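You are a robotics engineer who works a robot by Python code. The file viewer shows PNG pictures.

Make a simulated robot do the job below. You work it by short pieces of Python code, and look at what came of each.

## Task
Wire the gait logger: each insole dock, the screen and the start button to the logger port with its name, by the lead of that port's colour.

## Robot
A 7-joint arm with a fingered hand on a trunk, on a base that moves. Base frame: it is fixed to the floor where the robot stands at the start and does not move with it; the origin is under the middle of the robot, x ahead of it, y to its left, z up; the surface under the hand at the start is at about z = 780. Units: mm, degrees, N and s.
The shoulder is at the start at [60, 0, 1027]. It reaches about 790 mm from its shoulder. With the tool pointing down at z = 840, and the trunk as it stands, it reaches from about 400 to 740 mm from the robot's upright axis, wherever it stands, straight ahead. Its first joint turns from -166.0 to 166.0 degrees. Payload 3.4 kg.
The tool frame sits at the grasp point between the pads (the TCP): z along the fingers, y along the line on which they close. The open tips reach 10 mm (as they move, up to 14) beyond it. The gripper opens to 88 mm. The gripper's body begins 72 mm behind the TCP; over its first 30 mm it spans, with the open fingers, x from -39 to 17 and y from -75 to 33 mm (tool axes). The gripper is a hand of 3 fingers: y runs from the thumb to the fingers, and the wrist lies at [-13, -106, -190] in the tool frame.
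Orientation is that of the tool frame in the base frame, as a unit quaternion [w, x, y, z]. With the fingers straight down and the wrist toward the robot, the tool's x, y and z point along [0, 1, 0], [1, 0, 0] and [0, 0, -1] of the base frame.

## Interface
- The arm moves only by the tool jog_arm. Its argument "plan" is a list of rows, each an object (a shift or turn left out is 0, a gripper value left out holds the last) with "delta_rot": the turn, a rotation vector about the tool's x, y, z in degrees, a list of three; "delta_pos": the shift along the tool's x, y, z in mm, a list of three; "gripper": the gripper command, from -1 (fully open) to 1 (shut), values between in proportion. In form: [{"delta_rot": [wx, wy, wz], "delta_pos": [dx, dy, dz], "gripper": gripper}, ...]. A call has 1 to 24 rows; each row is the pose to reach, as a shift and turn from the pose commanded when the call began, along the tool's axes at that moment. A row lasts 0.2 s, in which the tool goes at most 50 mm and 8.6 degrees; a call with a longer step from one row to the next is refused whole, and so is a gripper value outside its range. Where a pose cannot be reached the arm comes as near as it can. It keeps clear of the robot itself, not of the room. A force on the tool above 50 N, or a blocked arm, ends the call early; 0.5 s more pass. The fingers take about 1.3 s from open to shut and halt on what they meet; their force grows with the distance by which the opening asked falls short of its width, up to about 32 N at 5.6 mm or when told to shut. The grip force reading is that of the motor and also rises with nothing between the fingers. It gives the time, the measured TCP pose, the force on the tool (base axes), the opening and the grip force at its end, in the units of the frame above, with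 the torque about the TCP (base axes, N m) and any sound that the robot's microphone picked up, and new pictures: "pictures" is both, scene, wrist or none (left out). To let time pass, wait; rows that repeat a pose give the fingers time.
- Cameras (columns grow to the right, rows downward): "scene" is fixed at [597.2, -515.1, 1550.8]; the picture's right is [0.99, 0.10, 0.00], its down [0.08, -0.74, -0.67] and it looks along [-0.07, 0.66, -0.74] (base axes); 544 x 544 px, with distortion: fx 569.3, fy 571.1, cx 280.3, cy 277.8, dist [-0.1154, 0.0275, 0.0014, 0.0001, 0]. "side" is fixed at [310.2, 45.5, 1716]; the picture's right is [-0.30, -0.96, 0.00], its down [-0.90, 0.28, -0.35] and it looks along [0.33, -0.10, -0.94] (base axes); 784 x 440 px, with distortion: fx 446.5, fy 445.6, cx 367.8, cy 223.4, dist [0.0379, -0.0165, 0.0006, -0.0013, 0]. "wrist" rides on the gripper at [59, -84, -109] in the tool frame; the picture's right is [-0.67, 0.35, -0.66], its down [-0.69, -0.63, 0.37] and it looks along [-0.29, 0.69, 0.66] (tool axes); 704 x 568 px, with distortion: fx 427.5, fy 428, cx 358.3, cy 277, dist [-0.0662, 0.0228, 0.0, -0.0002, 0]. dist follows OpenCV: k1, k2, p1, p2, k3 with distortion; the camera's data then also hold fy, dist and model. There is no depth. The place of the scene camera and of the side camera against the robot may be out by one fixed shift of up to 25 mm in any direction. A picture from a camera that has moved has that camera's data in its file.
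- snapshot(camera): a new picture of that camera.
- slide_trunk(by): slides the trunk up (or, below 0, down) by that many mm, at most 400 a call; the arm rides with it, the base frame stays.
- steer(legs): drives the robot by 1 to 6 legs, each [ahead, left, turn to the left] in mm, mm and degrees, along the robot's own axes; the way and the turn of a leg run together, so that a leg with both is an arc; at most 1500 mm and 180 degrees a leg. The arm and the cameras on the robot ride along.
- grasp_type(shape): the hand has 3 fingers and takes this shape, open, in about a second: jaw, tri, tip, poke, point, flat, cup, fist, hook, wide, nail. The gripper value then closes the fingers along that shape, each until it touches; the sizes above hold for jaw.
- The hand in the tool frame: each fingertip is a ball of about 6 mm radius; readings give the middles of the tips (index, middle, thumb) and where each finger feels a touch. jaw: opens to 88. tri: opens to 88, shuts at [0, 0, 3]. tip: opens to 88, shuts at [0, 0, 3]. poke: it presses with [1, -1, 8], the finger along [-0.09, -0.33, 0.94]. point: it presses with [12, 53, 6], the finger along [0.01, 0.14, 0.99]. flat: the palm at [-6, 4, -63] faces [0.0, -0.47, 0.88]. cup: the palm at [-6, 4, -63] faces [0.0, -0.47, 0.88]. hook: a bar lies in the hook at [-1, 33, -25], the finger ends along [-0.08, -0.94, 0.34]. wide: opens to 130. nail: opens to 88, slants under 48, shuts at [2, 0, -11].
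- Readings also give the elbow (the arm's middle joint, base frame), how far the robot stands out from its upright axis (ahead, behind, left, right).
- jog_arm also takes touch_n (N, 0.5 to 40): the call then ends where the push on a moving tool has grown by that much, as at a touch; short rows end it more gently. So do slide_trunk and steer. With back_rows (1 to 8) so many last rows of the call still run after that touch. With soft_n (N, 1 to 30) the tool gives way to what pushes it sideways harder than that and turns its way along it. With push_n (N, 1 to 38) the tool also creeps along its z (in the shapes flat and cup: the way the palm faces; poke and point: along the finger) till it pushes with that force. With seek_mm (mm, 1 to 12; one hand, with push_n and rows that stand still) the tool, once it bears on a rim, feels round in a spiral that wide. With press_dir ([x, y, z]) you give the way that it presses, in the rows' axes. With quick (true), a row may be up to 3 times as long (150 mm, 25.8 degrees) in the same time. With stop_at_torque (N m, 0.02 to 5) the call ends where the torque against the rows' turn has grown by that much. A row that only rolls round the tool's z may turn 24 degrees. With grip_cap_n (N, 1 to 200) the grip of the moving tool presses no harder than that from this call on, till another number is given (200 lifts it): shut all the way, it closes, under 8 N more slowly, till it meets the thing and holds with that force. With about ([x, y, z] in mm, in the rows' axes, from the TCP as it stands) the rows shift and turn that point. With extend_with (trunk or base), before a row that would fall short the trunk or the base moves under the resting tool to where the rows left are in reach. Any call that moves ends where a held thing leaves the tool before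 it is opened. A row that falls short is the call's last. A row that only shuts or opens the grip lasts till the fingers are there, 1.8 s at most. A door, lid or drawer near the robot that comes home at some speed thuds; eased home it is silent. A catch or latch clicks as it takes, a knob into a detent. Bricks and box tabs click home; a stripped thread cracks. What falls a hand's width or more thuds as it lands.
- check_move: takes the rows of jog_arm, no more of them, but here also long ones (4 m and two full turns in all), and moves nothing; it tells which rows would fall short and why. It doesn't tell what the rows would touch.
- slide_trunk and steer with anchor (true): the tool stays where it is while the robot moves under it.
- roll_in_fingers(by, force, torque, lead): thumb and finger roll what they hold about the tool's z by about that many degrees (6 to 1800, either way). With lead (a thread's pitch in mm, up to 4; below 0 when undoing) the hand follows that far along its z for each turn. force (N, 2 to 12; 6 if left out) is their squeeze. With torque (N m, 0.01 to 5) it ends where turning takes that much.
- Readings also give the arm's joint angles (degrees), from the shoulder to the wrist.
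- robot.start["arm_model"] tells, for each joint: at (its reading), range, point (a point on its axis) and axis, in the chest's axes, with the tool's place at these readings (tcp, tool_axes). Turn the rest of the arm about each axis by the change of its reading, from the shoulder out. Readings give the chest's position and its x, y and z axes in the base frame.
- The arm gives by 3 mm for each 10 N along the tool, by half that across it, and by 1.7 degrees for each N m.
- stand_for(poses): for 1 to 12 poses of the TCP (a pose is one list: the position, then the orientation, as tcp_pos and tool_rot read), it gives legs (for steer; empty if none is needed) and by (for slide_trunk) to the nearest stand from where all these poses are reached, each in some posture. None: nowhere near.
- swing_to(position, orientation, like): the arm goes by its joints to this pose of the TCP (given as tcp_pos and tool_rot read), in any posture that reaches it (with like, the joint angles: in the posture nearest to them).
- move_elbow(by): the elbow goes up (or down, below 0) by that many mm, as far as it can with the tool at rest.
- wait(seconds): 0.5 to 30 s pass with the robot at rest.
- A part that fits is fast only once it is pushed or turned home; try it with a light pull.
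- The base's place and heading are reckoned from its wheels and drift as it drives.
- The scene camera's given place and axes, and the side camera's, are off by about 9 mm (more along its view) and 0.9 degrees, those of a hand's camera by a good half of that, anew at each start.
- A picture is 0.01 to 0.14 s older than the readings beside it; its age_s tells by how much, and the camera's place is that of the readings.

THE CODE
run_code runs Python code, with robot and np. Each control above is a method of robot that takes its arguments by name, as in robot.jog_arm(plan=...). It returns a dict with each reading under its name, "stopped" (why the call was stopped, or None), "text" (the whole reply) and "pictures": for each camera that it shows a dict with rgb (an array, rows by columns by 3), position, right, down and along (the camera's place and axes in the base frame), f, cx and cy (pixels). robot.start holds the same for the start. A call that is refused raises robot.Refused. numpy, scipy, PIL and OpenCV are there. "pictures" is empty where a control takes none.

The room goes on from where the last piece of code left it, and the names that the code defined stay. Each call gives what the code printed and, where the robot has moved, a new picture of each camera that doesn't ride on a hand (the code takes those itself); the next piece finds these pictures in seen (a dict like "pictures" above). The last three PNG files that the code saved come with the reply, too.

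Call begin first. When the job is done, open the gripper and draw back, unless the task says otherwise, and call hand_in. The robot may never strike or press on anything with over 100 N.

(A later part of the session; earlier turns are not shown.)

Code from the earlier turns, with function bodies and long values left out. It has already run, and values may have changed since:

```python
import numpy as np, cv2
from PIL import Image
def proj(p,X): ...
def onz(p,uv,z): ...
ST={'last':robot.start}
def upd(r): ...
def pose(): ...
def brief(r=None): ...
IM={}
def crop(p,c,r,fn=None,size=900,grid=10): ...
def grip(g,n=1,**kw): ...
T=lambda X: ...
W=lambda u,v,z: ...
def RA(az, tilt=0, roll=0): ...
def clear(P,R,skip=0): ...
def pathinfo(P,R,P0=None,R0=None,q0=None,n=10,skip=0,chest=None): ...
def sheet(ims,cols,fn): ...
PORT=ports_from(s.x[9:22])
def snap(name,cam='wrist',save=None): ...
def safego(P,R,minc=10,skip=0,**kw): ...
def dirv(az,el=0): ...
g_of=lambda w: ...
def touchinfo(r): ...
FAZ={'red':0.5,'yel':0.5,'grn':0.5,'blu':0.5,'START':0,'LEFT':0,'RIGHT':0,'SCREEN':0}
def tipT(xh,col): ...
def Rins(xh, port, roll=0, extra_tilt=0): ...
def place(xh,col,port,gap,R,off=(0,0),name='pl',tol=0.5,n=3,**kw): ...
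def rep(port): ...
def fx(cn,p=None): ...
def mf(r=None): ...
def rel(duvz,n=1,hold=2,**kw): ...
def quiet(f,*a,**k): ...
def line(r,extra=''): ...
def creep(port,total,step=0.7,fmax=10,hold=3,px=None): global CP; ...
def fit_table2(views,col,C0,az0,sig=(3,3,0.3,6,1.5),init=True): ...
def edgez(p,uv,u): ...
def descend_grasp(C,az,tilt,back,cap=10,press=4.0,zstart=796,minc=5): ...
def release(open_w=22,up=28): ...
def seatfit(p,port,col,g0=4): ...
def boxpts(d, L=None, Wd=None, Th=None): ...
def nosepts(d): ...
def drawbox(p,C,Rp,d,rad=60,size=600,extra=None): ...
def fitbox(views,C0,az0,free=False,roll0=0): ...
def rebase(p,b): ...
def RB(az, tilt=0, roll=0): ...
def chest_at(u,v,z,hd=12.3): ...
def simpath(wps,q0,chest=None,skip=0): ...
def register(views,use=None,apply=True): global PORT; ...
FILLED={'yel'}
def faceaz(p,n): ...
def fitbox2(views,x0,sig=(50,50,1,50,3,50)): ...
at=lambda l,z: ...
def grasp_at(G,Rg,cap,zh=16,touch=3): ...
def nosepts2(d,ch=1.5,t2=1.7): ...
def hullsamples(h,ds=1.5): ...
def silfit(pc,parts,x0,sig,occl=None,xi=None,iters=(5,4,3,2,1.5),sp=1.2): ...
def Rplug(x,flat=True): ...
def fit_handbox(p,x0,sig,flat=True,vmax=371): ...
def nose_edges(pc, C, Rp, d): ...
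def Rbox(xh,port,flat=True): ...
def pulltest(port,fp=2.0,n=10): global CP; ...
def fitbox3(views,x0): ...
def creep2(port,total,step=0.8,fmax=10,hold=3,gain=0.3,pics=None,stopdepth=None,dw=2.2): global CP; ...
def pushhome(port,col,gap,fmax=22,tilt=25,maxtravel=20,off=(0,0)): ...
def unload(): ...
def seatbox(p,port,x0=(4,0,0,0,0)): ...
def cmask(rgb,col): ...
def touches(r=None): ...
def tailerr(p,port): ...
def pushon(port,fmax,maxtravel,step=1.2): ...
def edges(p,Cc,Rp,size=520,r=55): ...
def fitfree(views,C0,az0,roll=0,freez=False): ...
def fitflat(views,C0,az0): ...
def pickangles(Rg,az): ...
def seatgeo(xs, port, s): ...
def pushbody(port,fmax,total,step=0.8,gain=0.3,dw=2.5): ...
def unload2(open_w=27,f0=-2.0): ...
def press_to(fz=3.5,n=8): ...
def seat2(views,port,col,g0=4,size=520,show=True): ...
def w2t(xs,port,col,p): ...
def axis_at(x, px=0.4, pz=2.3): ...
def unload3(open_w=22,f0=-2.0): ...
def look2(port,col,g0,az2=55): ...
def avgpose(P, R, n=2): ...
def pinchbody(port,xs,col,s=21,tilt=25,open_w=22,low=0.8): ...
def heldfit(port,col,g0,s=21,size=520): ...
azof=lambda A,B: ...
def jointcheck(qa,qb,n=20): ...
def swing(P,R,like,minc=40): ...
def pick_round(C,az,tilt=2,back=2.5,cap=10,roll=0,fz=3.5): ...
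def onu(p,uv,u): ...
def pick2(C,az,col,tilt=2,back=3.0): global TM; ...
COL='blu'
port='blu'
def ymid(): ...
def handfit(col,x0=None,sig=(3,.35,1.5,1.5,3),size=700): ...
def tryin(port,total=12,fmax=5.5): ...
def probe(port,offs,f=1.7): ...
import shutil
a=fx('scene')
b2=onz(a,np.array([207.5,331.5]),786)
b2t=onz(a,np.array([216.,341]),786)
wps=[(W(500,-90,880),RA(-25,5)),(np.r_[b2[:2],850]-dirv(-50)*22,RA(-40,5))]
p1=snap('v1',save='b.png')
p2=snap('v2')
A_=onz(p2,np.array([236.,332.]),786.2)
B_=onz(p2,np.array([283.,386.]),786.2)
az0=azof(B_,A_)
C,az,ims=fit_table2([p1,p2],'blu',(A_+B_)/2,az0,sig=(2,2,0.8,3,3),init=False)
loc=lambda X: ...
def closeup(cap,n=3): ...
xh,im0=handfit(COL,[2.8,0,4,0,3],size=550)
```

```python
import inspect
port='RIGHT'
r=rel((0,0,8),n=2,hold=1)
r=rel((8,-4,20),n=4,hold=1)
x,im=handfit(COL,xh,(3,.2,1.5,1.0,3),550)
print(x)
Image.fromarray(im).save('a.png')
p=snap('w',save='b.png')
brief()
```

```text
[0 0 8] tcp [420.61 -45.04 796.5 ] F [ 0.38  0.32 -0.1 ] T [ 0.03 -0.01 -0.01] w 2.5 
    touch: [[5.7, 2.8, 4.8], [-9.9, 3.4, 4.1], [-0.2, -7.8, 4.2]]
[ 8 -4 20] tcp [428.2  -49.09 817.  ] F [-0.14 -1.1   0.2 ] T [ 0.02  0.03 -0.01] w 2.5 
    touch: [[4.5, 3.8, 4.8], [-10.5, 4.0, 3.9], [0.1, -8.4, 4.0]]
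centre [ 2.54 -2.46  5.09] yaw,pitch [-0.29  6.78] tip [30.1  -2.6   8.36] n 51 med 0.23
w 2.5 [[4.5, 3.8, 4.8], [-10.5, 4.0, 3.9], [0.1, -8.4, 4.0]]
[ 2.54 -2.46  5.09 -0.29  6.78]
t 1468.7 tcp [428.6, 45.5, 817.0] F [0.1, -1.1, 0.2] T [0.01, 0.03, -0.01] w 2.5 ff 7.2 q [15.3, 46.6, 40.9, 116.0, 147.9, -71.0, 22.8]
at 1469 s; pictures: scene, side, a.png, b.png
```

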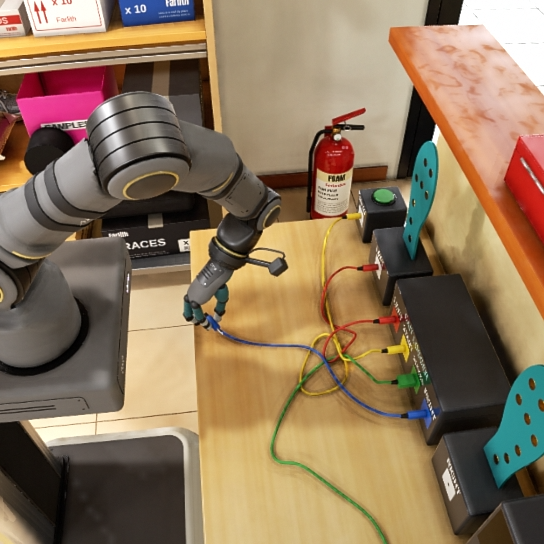

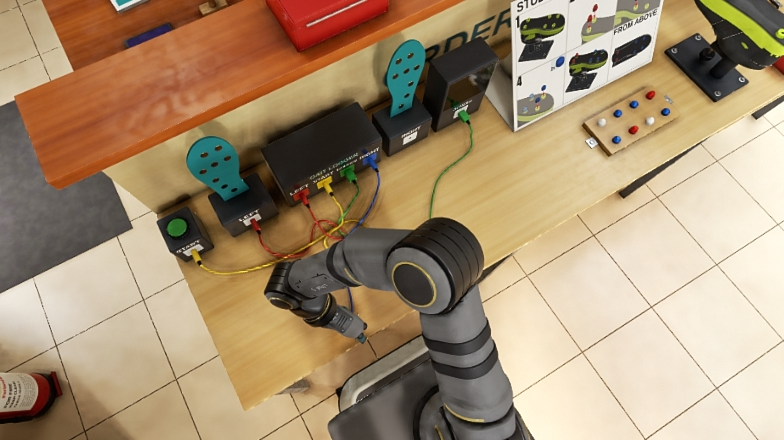

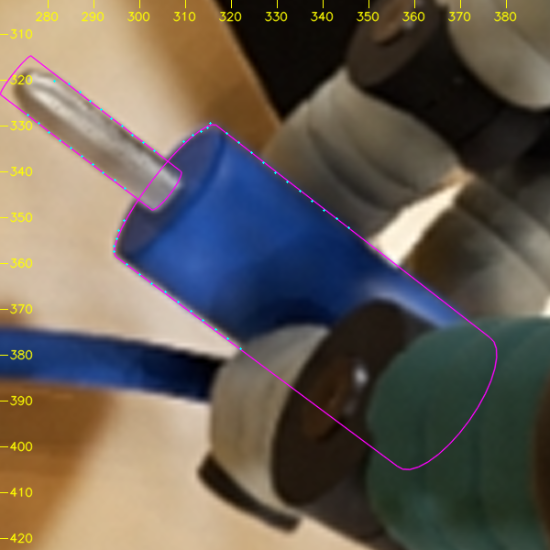

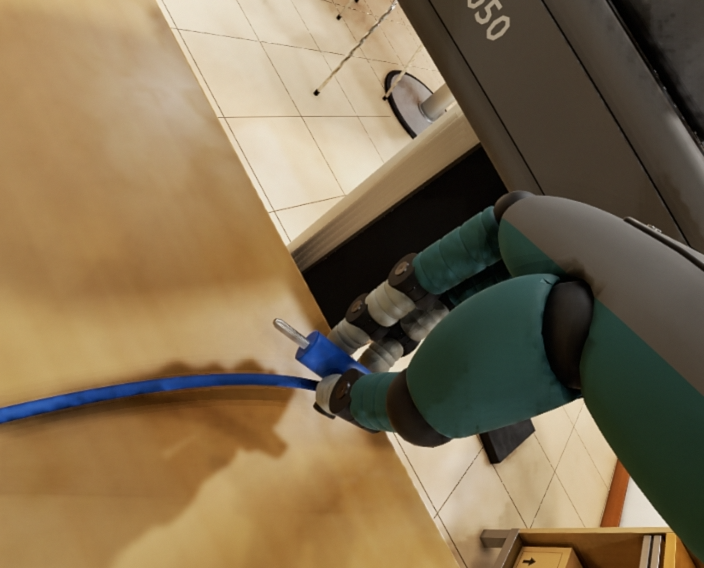

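```python
print(PORT['blu'],T(PORT['blu']),T(PORT['RIGHT']),FAZ['RIGHT'])
for (P,az) in [((445,-110,822),-64),((465,-190,824),-58)]:
    r=safego(W(*P),RA(az,2),verbose=False,step=14,rstep=6)
    print(T(np.array(r['tcp_pos'])),mf(r),r['gripper_width'],touches(r),r['joint angles'])
    if touches(r)[2] is None: break
x,im=handfit(COL,x,(3,.2,1.5,1.0,3),550)
print(x)
Image.fromarray(im).save('a.png')
p=snap('w',save='b.png')
```

```text
[771.81 -97.56 825.36] [ 731.94 -263.58  825.36] [ 732.85 -371.53  825.36] 0.5242459881982515
[ 444.41 -109.99  822.2 ] [ 0.26  0.25 -1.3 ] 2.5 [[4.7, 2.8, 4.7], [-9.4, 4.0, 4.5], [-0.2, -8.4, 4.0]] [22.9, 43.9, 37.9, 116.4, 144.9, -72.0, 14.7]
[ 464.89 -190.71  824.7 ] [ 1.   -1.04 -0.7 ] 2.5 [[4.9, 3.2, 5.1], [-9.7, 3.8, 3.7], [0.5, -7.2, 4.1]] [30.2, 42.4, 33.5, 114.9, 137.0, -71.9, 1.1]
centre [ 2.38 -2.29  5.25] yaw,pitch [-0.45  8.  ] tip [29.85 -2.51  9.11] n 48 med 0.26
w 2.5 [[4.9, 3.2, 5.1], [-9.7, 3.8, 3.7], [0.5, -7.2, 4.1]]
[ 2.38 -2.29  5.25 -0.45  8.  ]
at 1473 s; pictures: scene, side, a.png, b.png
```

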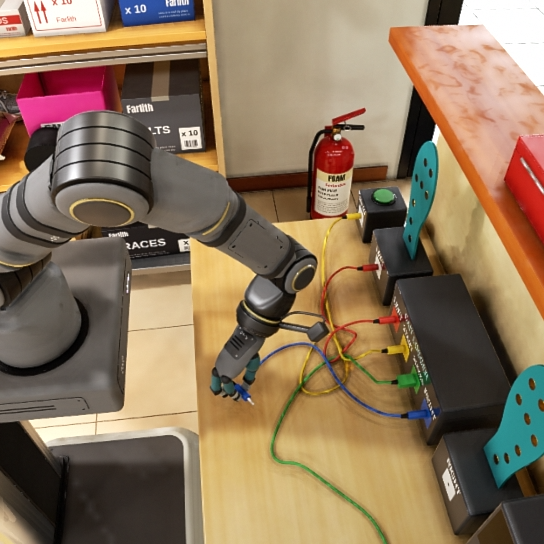

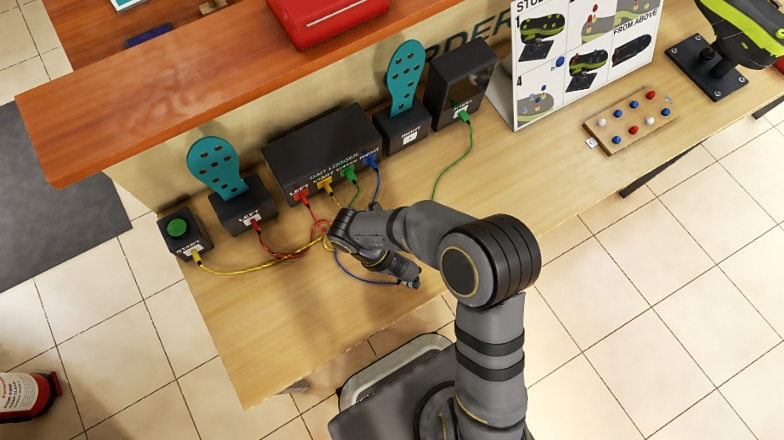

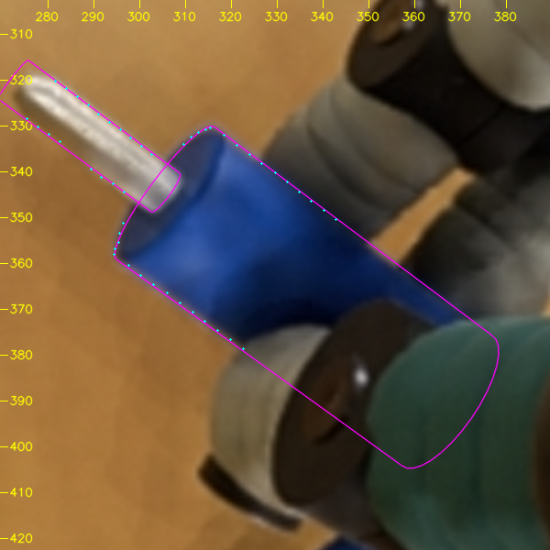

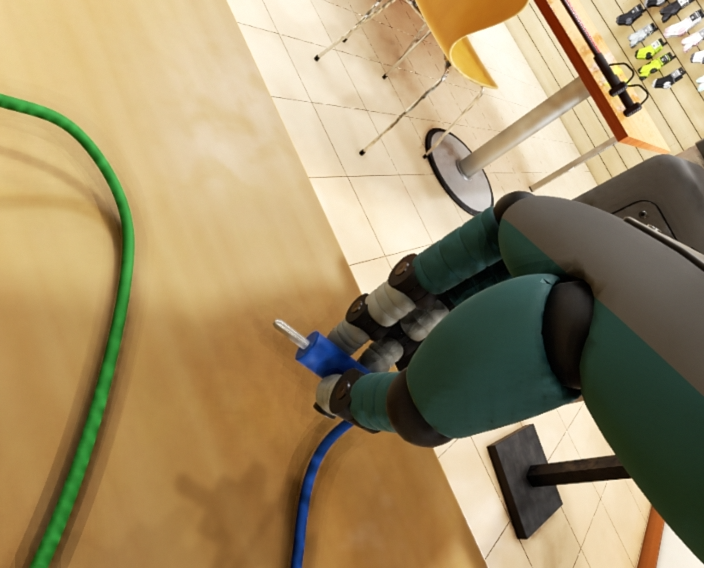

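```python
xh=x
for (P,az) in [((490,-270,830),-45),((520,-330,834),-30),((570,-362,836),-12)]:
    r=safego(W(*P),RA(az,2),verbose=False,step=14,rstep=6)
    print(T(np.array(r['tcp_pos'])),mf(r),r['gripper_width'],touches(r),r['joint angles'])
    if touches(r)[2] is None: break
x,im=handfit(COL,xh,(3,.2,1.5,1.0,3),550)
print(x)
Image.fromarray(im).save('a.png')
p=snap('w',save='b.png')
```

```text
[ 490.52 -270.42  829.3 ] [ 0.   0.  -0.4] 2.5 [[5.4, 2.8, 5.5], [-10.2, 3.8, 4.2], [-0.3, -8.0, 3.7]] [35.7, 41.6, 29.4, 112.0, 125.7, -69.2, -15.3]
[ 519.35 -329.43  833.4 ] [0.75 0.14 0.9 ] 2.5 [[4.8, 2.9, 5.9], [-9.6, 3.6, 4.0], [-0.1, -8.4, 4.5]] [39.7, 42.1, 26.9, 108.0, 115.9, -63.9, -31.2]
[ 569.95 -359.28  835.5 ] [-1.1  -0.78 -0.9 ] 2.5 [[4.6, 2.8, 5.6], [-10.2, 4.4, 4.0], [0.0, -8.7, 4.9]] [40.4, 44.9, 25.9, 101.5, 106.9, -57.5, -45.8]
centre [ 2.44 -2.33  5.36] yaw,pitch [-0.4   7.61] tip [29.95 -2.52  9.04] n 51 med 0.21
w 2.5 [[4.6, 2.8, 5.6], [-10.2, 4.4, 4.0], [0.0, -8.7, 4.9]]
[ 2.44 -2.33  5.36 -0.4   7.61]
at 1477 s; pictures: scene, side, a.png, b.png
```

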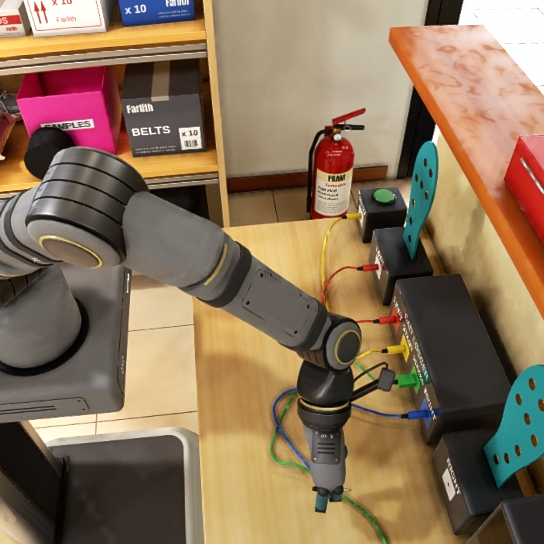

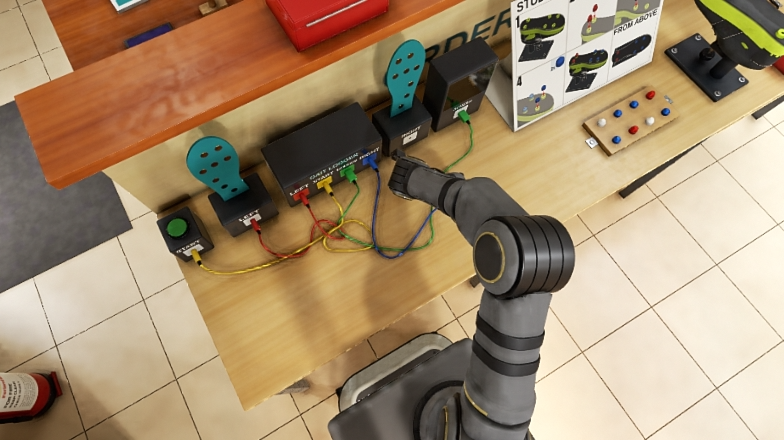

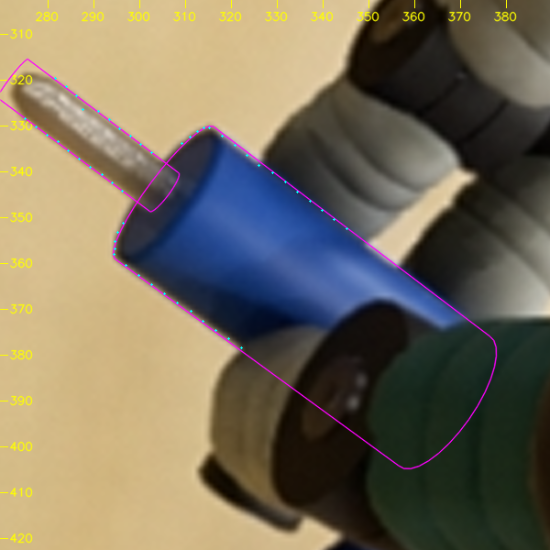

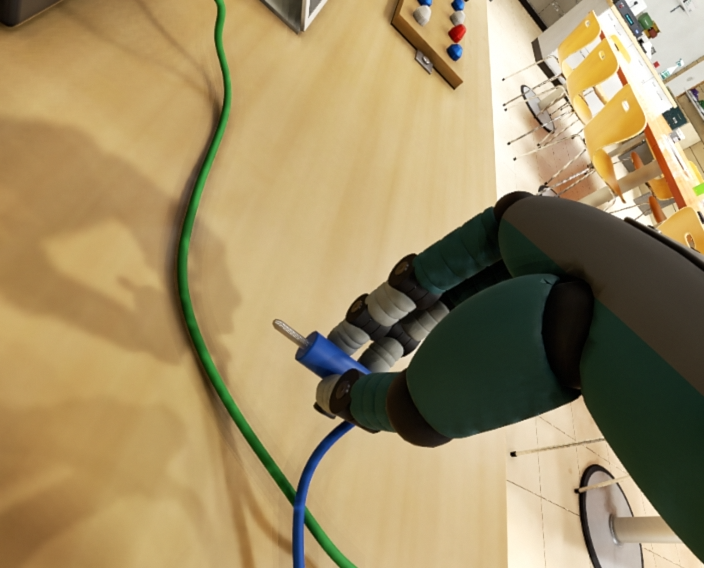

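```python
xh=x
R=Rins(xh,port)
tg=PORT[port]-dirv(FAZ[port])*45
P=tg-R@tipT(xh,COL)
print(T(P),pathinfo(P,R))
tg2=PORT[port]+dirv(FAZ[port])*12
print(clear(tg2-R@tipT(xh,COL),R) if 'clear' in globals() else '')
```

```text
[ 656.98 -374.53  830.35] (array([ 37.61,  54.08,  25.7 ,  86.15, 100.38, -50.86, -53.92]), np.float64(0.0), (np.float64(39.2), 'table', 1))
(np.float64(2.6), 'Rdock', 3)
(P, R, skip=0)
at 1477 s; pictures: none, as the robot has not moved
```

```python
r=safego(P,R,verbose=False,step=14,rstep=5)
print(touches(r))
p=place(xh,COL,port,22,R,n=1,step=12)
x,im=handfit(COL,xh,(3,.2,1.5,1.0,3),550)
print(x)
Image.fromarray(im).save('a.png')
p=snap('w')
img=p['rgb'].copy()
uv=proj(p,PORT[port]); print(uv)
uv=np.ravel(uv)
cv2.circle(img,(int(round(uv[0])),int(round(uv[1]))),1,(255,0,0),-1)
Image.fromarray(img).save('b.png')
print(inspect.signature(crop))
```

```text
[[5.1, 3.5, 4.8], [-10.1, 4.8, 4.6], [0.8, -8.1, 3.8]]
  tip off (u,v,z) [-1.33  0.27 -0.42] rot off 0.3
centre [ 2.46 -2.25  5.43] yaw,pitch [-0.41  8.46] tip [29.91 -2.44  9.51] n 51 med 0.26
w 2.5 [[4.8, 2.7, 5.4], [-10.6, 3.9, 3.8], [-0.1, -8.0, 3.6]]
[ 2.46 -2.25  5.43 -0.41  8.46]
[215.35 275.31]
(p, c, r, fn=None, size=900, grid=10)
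at 1480 s; pictures: scene, side, a.png, b.png
```

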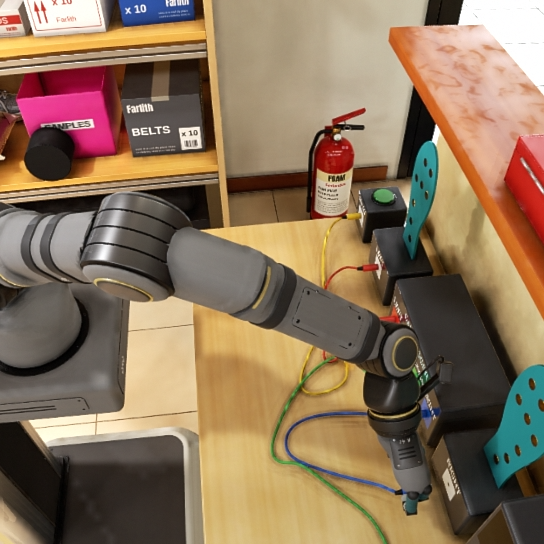

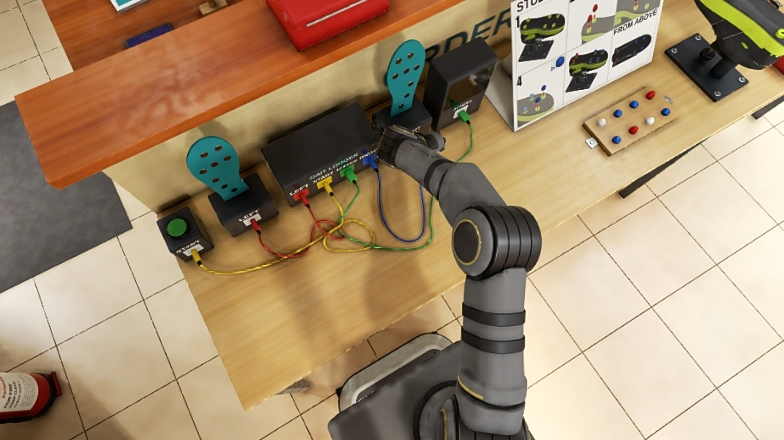

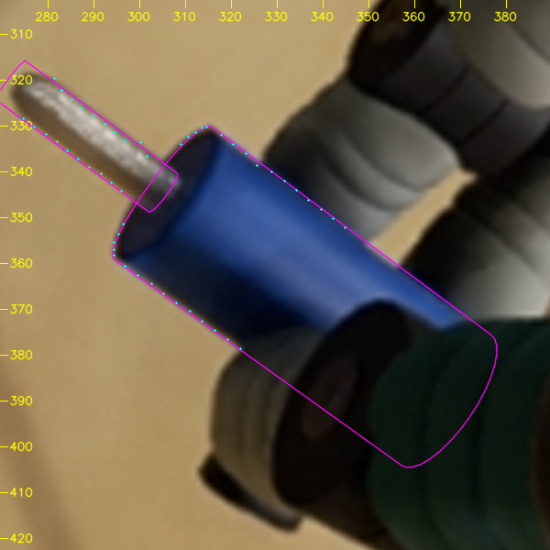

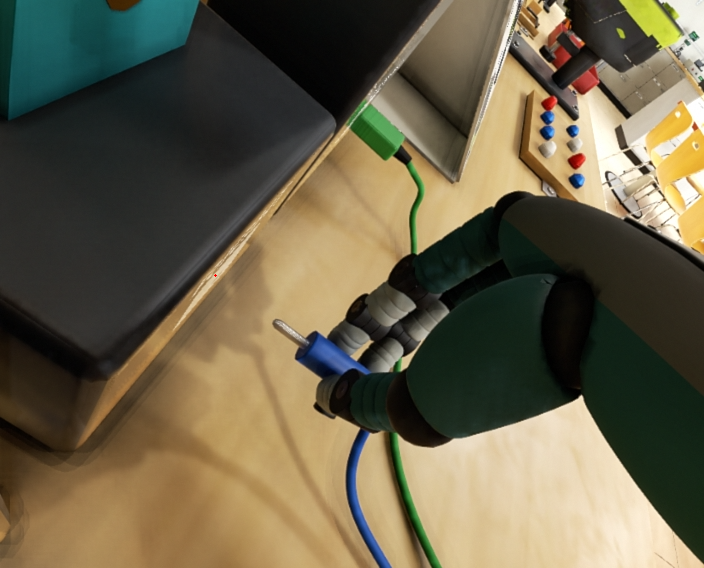

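```python
xh=x.copy(); xh[4]=8.1
R=Rins(xh,port)
grip(1,grip_cap_n=9)
p=place(xh,COL,port,8,R,n=1,step=8)
x,im=handfit(COL,xh,(3,.2,1.5,1.0,3),550)
xh=x.copy()
R=Rins(xh,port)
p=place(xh,COL,port,2.2,R,off=(0,-0.4),n=3,step=6)
im2=crop(p,(290,330),60,None,size=550,grid=0)
ok=tryin(port)
print(ok)
p=snap('w')
im3=crop(p,(290,330),60,None,size=550,grid=0)
sheet([im,im2,im3],3,'a.png')
```

```text
grip 1 w 2.8 ff 8.5 [[5.6, 6.5, 3.6], [-8.3, 8.1, 2.7], [-0.1, -11.6, 3.0]] F [0.3, 0.8, -0.2] 
  tip off (u,v,z) [-1.16 -0.22  0.96] rot off 0.3
centre [ 3.04 -2.25  5.39] yaw,pitch [-0.4   8.59] tip [30.48 -2.44  9.53] n 51 med 0.48
w 2.5 [[5.4, 2.8, 5.7], [-9.4, 3.6, 4.9], [0.1, -7.9, 4.2]]
  tip off (u,v,z) [ 0.87  0.66 -0.33] rot off 0.5
  tip off (u,v,z) [ 0.83  0.65 -0.32] rot off 0.5
  tip off (u,v,z) [-0.38 -0.27  0.43] rot off 0.5
tip [-0.97 -0.87 -0.13] F [ 0.28  0.07 -0.32] w 2.5 [-0.03  0.02  0.03] 
tip [-0.6  -0.14 -0.13] F [-0.19  0.03 -0.16] w 2.5 [-0.01  0.01  0.03] 
tip [-0.6  -0.14 -0.13] F [ 0.13 -0.1  -0.33] w 2.5 [-0.01 -0.01 -0.02] 
tip [ 1.01 -1.62 -0.53] F [-0.95 -0.54 -0.23] w 2.4 [ 0.04 -0.02  0.04] 
tip [ 1.04 -1.44  0.5 ] F [-2.49 -0.17 -0.51] w 2.4 [ 0.05 -0.01  0.01] 
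MISS
False
at 1488 s; pictures: scene, side, a.png
```

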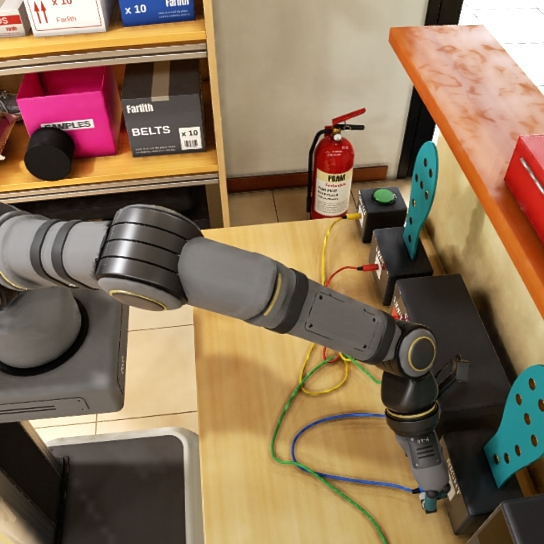

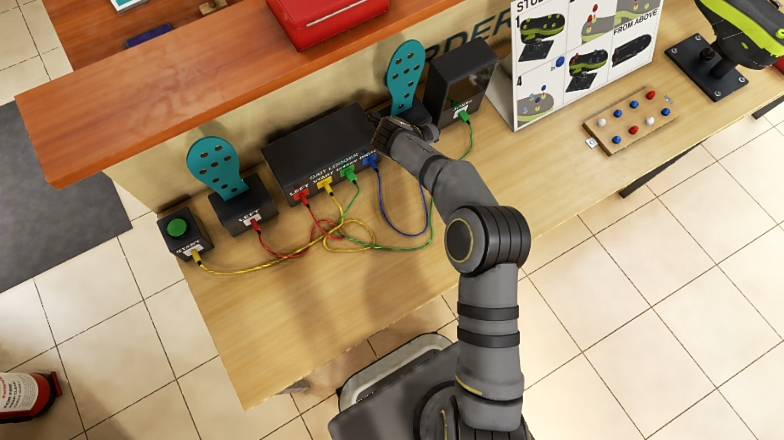

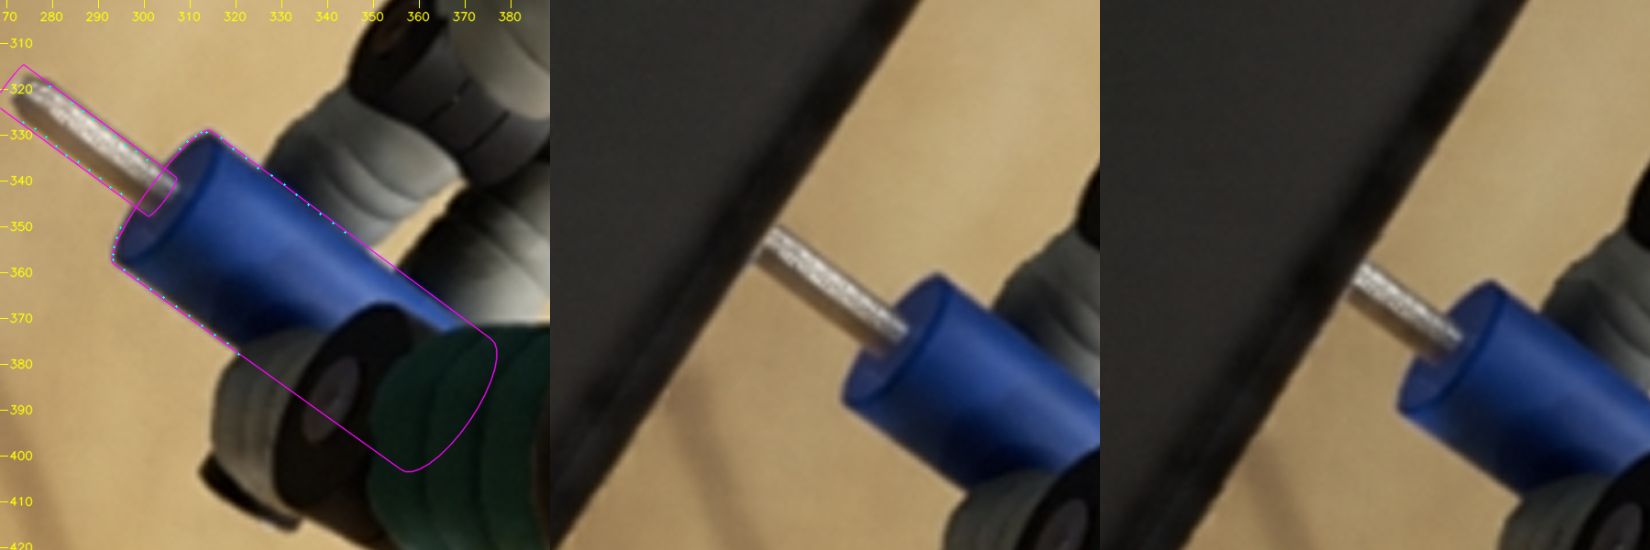

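```python
ok=probe(port,[(0.7,-1.4),(2.0,-0.8),(-0.7,-1.4),(0.7,-2.8)])
print(ok)
p=snap('w')
im3=crop(p,(290,330),60,None,size=550,grid=0)
sheet([im3],1,'a.png')
```

```text
(0.7, -1.4) tip [ 2.36 -0.18 -2.83] F [-0.97 -1.12 -1.  ] 0.9 stopped in row 11: t [[5.4, 4.0, 4.9], [-9.7, 4.6, 4.6], [1.5, -7.6, 3.7]]
True
at 1492 s; pictures: scene, side, a.png
```

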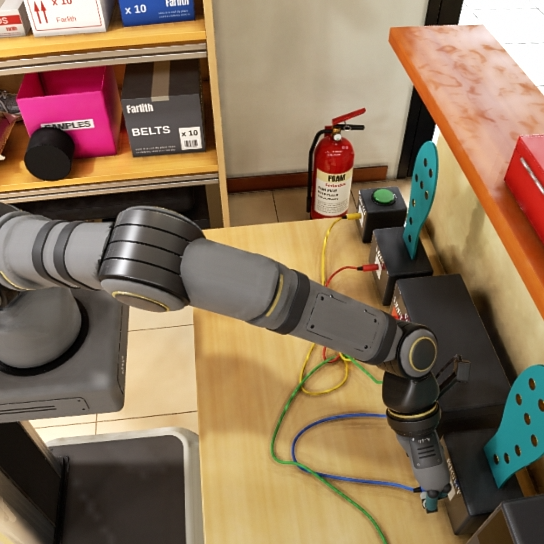

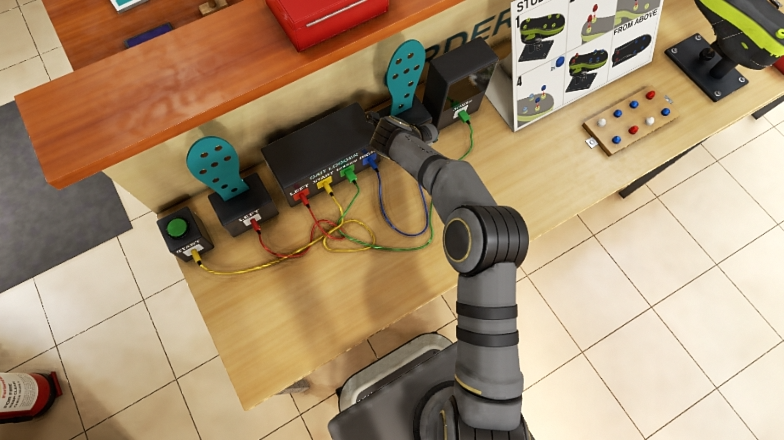

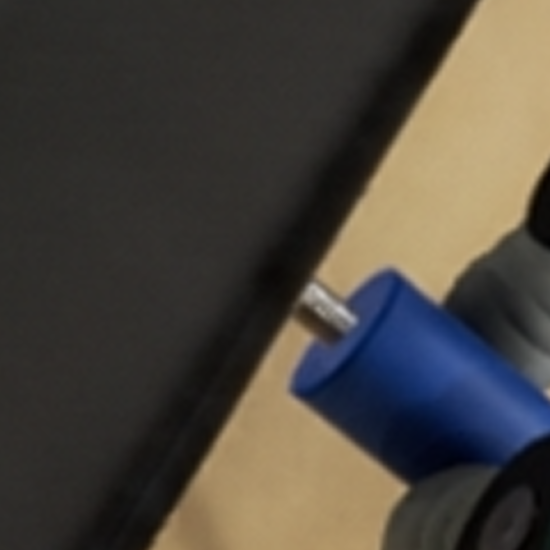

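```python
r=quiet(rel,(0,0,0),n=1,hold=3); line(r); print(touches(r), r['finger_force'])
x,im=handfit(COL,xh,(3,.2,1.5,1.0,3),550)
p=snap('w')
im3=crop(p,(320,355),70,None,size=550,grid=0)
sheet([im,im3],2,'a.png')
```

```text
tip [ 2.36 -0.18 -2.93] F [-0.84 -0.46 -0.19] w 1.0  
[[5.4, 4.0, 4.4], [-8.9, 4.3, 4.1], [0.8, -7.1, 4.0]] 9.7
centre [ 3.24 -2.22  5.42] yaw,pitch [0.08 5.27] tip [30.87 -2.19  7.97] n 35 med 0.27
w 1.0 [[5.4, 4.0, 4.4], [-8.9, 4.3, 4.1], [0.8, -7.1, 4.0]]
at 1493 s; pictures: scene, side, a.png
```

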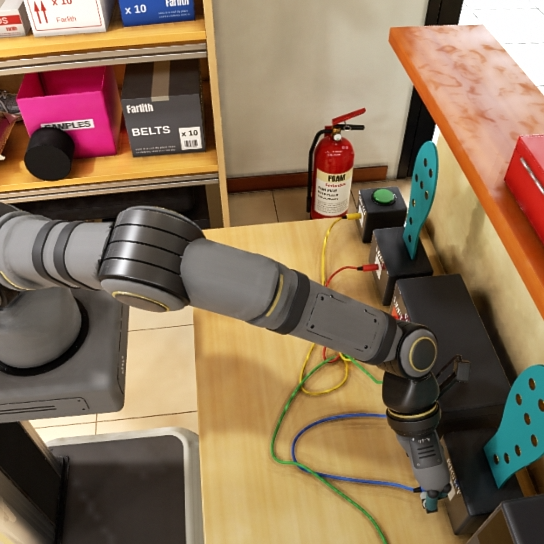

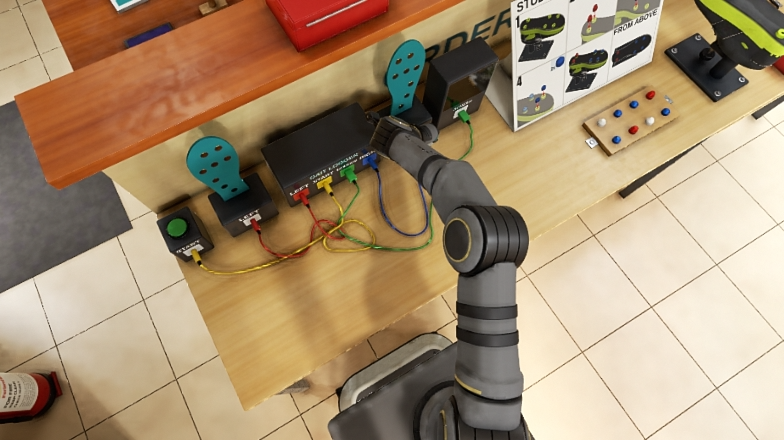

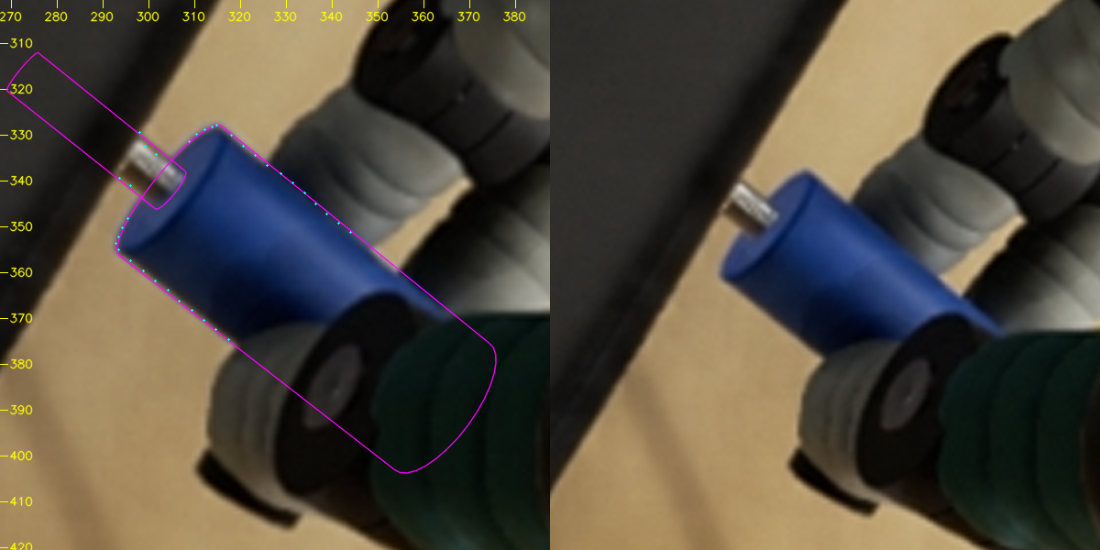

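```python
quiet(rel,(0,0,0.7),n=1,hold=1)
pics=[]
r=creep2(port,9,step=1.0,fmax=5.8,pics=pics,dw=2.5)
sheet(pics,5,'a.png')
print(touches())
```

```text
tip [ 2.23 -0.27 -2.1 ] F [-1.81 -0.46 -0.59] w 1.3 [ 0.01  0.03 -0.04] 
tip [ 3.28 -0.61 -1.3 ] F [-2.15 -0.67 -0.53] w 1.3 [-0.02  0.01 -0.01] 
tip [ 5.43 -0.17 -1.6 ] F [-3.68 -0.82 -0.26] w 1.3 [-0.01  0.02  0.  ] 
tip [ 5.83 -1.59 -0.7 ] F [-4.06 -0.94 -0.5 ] w 1.3 [ 0.01 -0.   -0.02] 
tip [ 6.95 -0.71 -1.4 ] F [-3.04 -1.37 -0.35] w 1.3 [ 0.01  0.03 -0.04] 
tip [ 7.78  0.74 -1.4 ] F [-3.72 -0.63 -0.42] w 1.3 [ 0.    0.01 -0.02] 
tip [ 8.2   0.34 -1.6 ] F [-5.57 -0.25  0.36] w 1.3 [ 0.01  0.08 -0.01] 
tip [ 7.75  0.13 -0.4 ] F [-5.44 -0.88 -0.47] w 1.3 [0.02 0.03 0.  ] 
tip [ 8.99 -0.66 -1.03] F [-8.04  0.51  0.31] w 1.3 [-0.03  0.07  0.01] 
[[5.0, 3.8, 5.3], [-9.2, 3.8, 3.6], [-0.2, -8.1, 3.9]]
at 1502 s; pictures: scene, side, a.png
```

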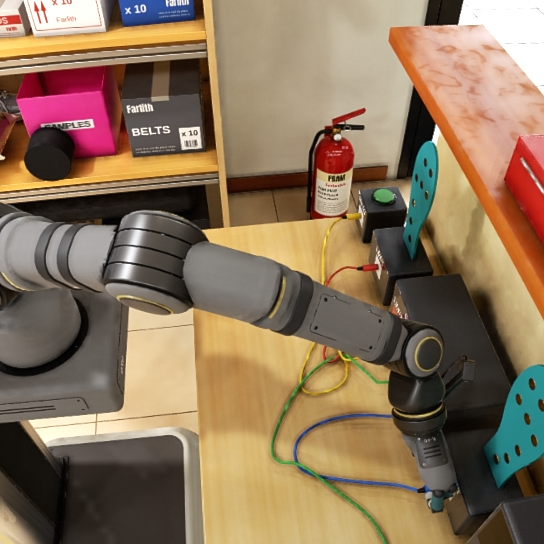

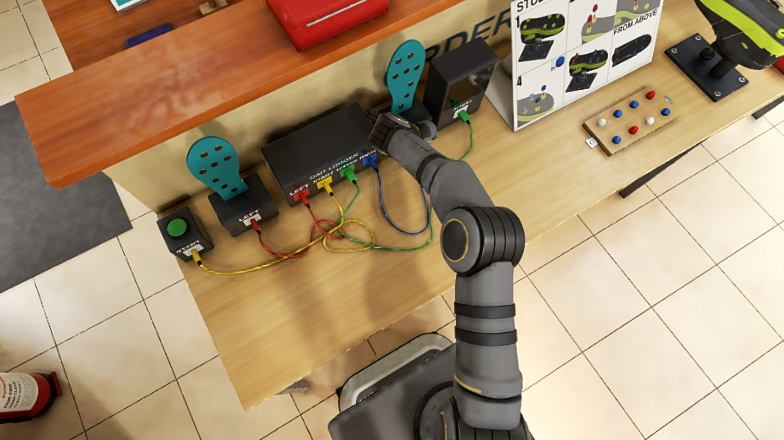

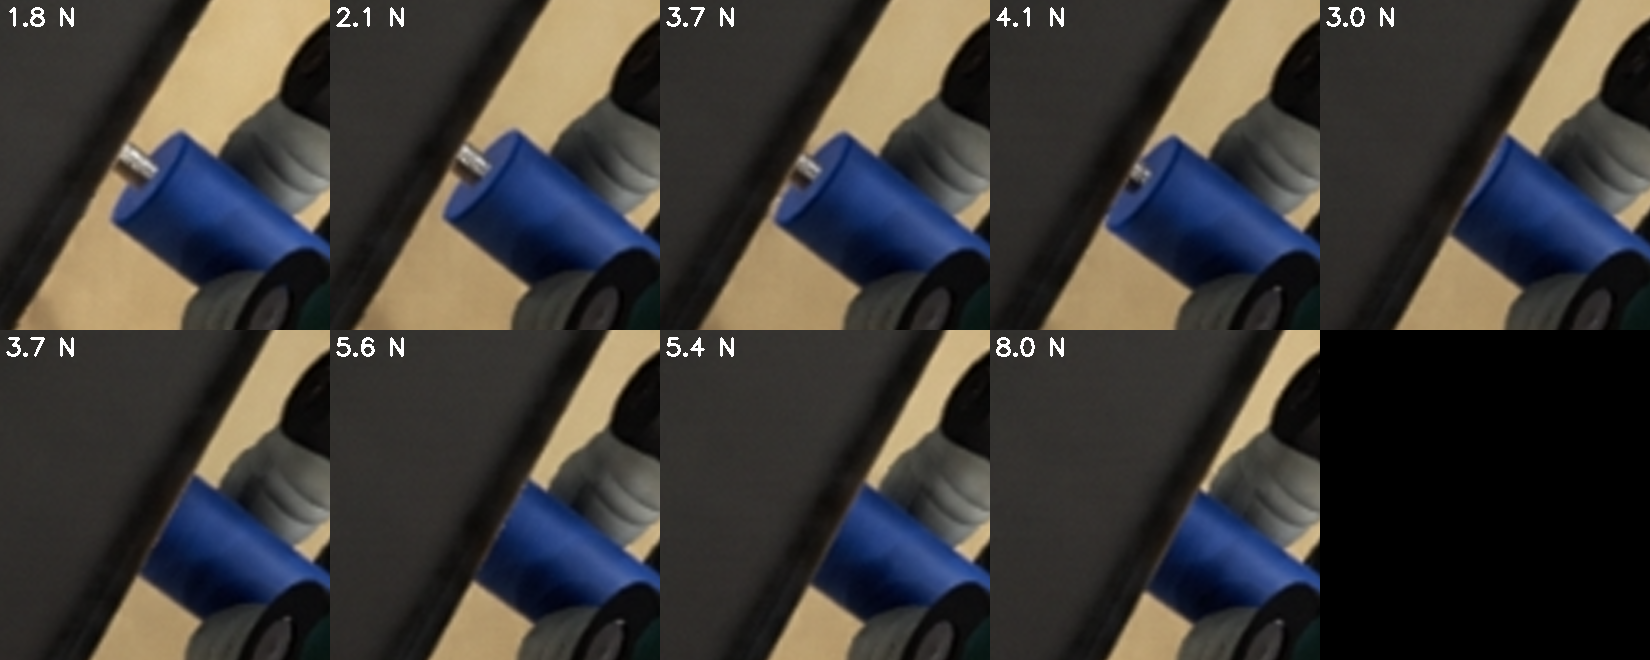

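```python
ok=pulltest(port,1.8,n=8)
print(ok)
p=snap('w')
im3=crop(p,(320,355),70,None,size=550,grid=0)
sheet([im3],1,'a.png')
```

```text
tip [ 8.55 -0.35 -0.96] F [-5.56  0.15  0.17] w 1.1  
tip [ 8.45 -1.28 -1.73] F [-0.75  0.4   0.26] w 0.1  
tip [ 7.94 -1.27 -0.73] F [0.96 0.23 0.47] w 0.9  
tip [ 7.94 -1.27 -0.83] F [2.27 0.16 0.75] w 2.1  
True
at 1506 s; pictures: scene, side, a.png
```

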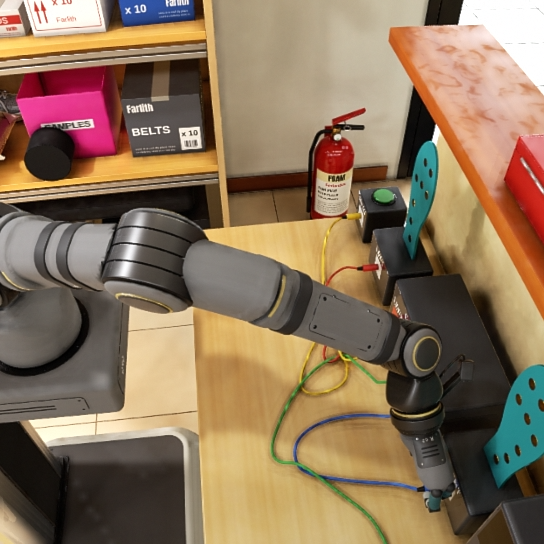

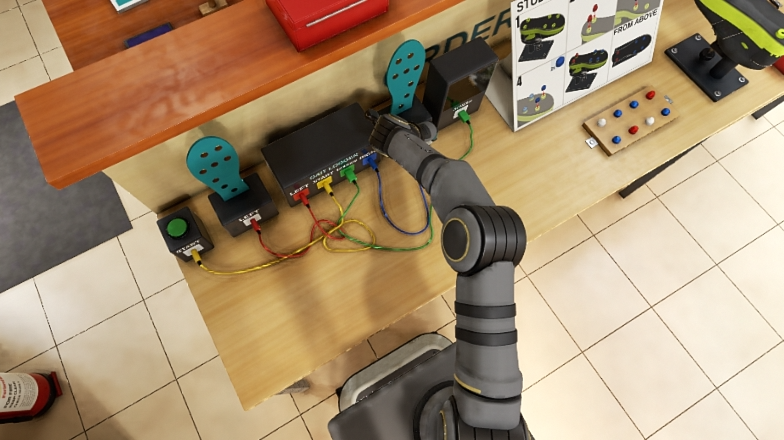

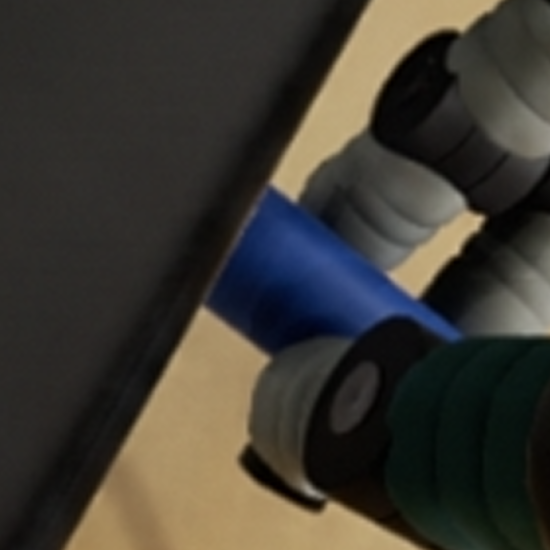

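```python
release(22)
xs=look2(port,COL,6.5,az2=35)
print(xs)
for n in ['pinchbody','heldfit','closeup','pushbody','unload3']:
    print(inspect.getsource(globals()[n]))
```

```text
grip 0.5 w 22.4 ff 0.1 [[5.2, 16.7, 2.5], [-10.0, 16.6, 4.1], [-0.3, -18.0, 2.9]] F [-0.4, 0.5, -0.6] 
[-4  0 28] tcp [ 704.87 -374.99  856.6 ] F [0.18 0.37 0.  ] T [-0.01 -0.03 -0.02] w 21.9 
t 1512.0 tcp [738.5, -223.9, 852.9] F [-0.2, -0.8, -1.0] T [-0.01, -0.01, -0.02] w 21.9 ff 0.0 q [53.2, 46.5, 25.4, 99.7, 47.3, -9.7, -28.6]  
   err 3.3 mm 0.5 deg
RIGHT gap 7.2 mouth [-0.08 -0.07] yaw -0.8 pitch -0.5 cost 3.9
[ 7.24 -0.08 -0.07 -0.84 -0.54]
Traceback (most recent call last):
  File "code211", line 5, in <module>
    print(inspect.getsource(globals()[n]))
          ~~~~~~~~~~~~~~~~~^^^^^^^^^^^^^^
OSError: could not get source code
at 1512 s; pictures: scene, side, a.png
```

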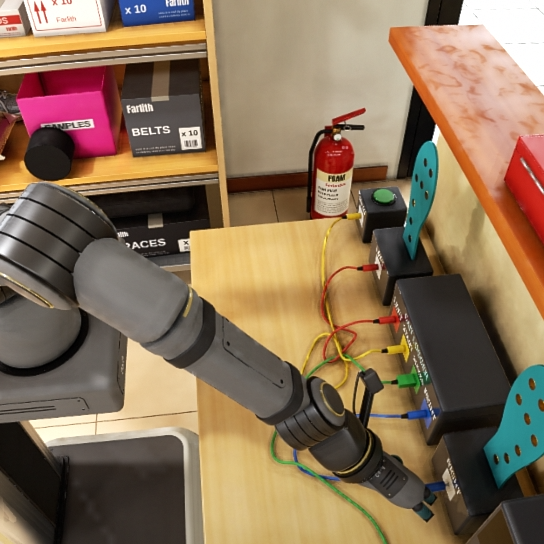

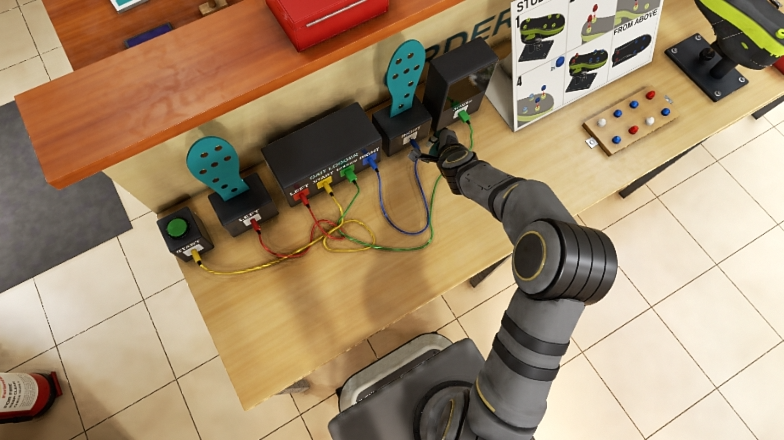

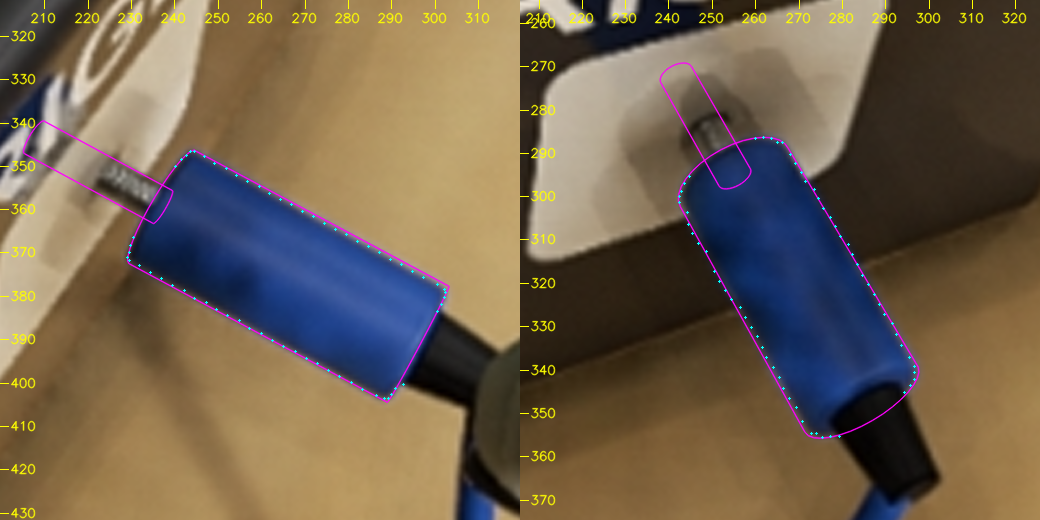

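```python
r=pinchbody(port,xs,COL,low=0.6)
brief()
out=heldfit(port,COL,xs[0])
print(out if not isinstance(out,tuple) else out[0])
```

```text
grip 0.5 w 22.6 ff 0.0 [[-0.4, 15.5, 2.9], [-7.7, -3.5, -39.9], [0.5, -16.7, 2.2]] F [-0.5, -0.2, 0.5] 
off [-0.07 -0.61 -0.56]
grip 1 w 5.1 ff 6.1 [[0.6, 10.3, 4.1], [-7.4, -2.0, -43.8], [0.3, -11.5, 3.2]] F [-0.5, -0.6, 0.4] 
    touch: [[-0.4, 5.5, 4.5], -, [-0.1, -5.9, 2.3]]
[ 0.   -0.33 -0.19] tcp [ 702.98 -372.01  827.2 ] F [ 0.02 -0.72  1.1 ] T [-0.02  0.02  0.  ] w 6.6 
    touch: [[0.0, 6.2, 4.1], -, [0.4, -6.5, 2.9]]
[[-0.1, 8.6, 3.5], [-7.0, -2.0, -48.1], [0.1, -11.2, 2.6]] [-29.87  -0.47   1.84]
RIGHT gap 6.6 [-0.51 -0.01  5.23 11.5 ] med 0.26
t 1523.6 tcp [767.2, -209.7, 827.2] F [0.4, -0.6, 1.7] T [-0.02, 0.02, 0.0] w 6.6 ff 6.2 q [30.8, 54.1, 15.5, 87.6, 87.4, -35.6, -28.0]  
held: gap 6.2 mouth [-0.61 -0.12] yaw -0.5 pitch 3.3 pinch v 0.2 tail [-0.37 -1.75] med 0.29
[ 6.25 -0.61 -0.12 -0.48  3.27]
at 1524 s; pictures: scene, side, b.png
```

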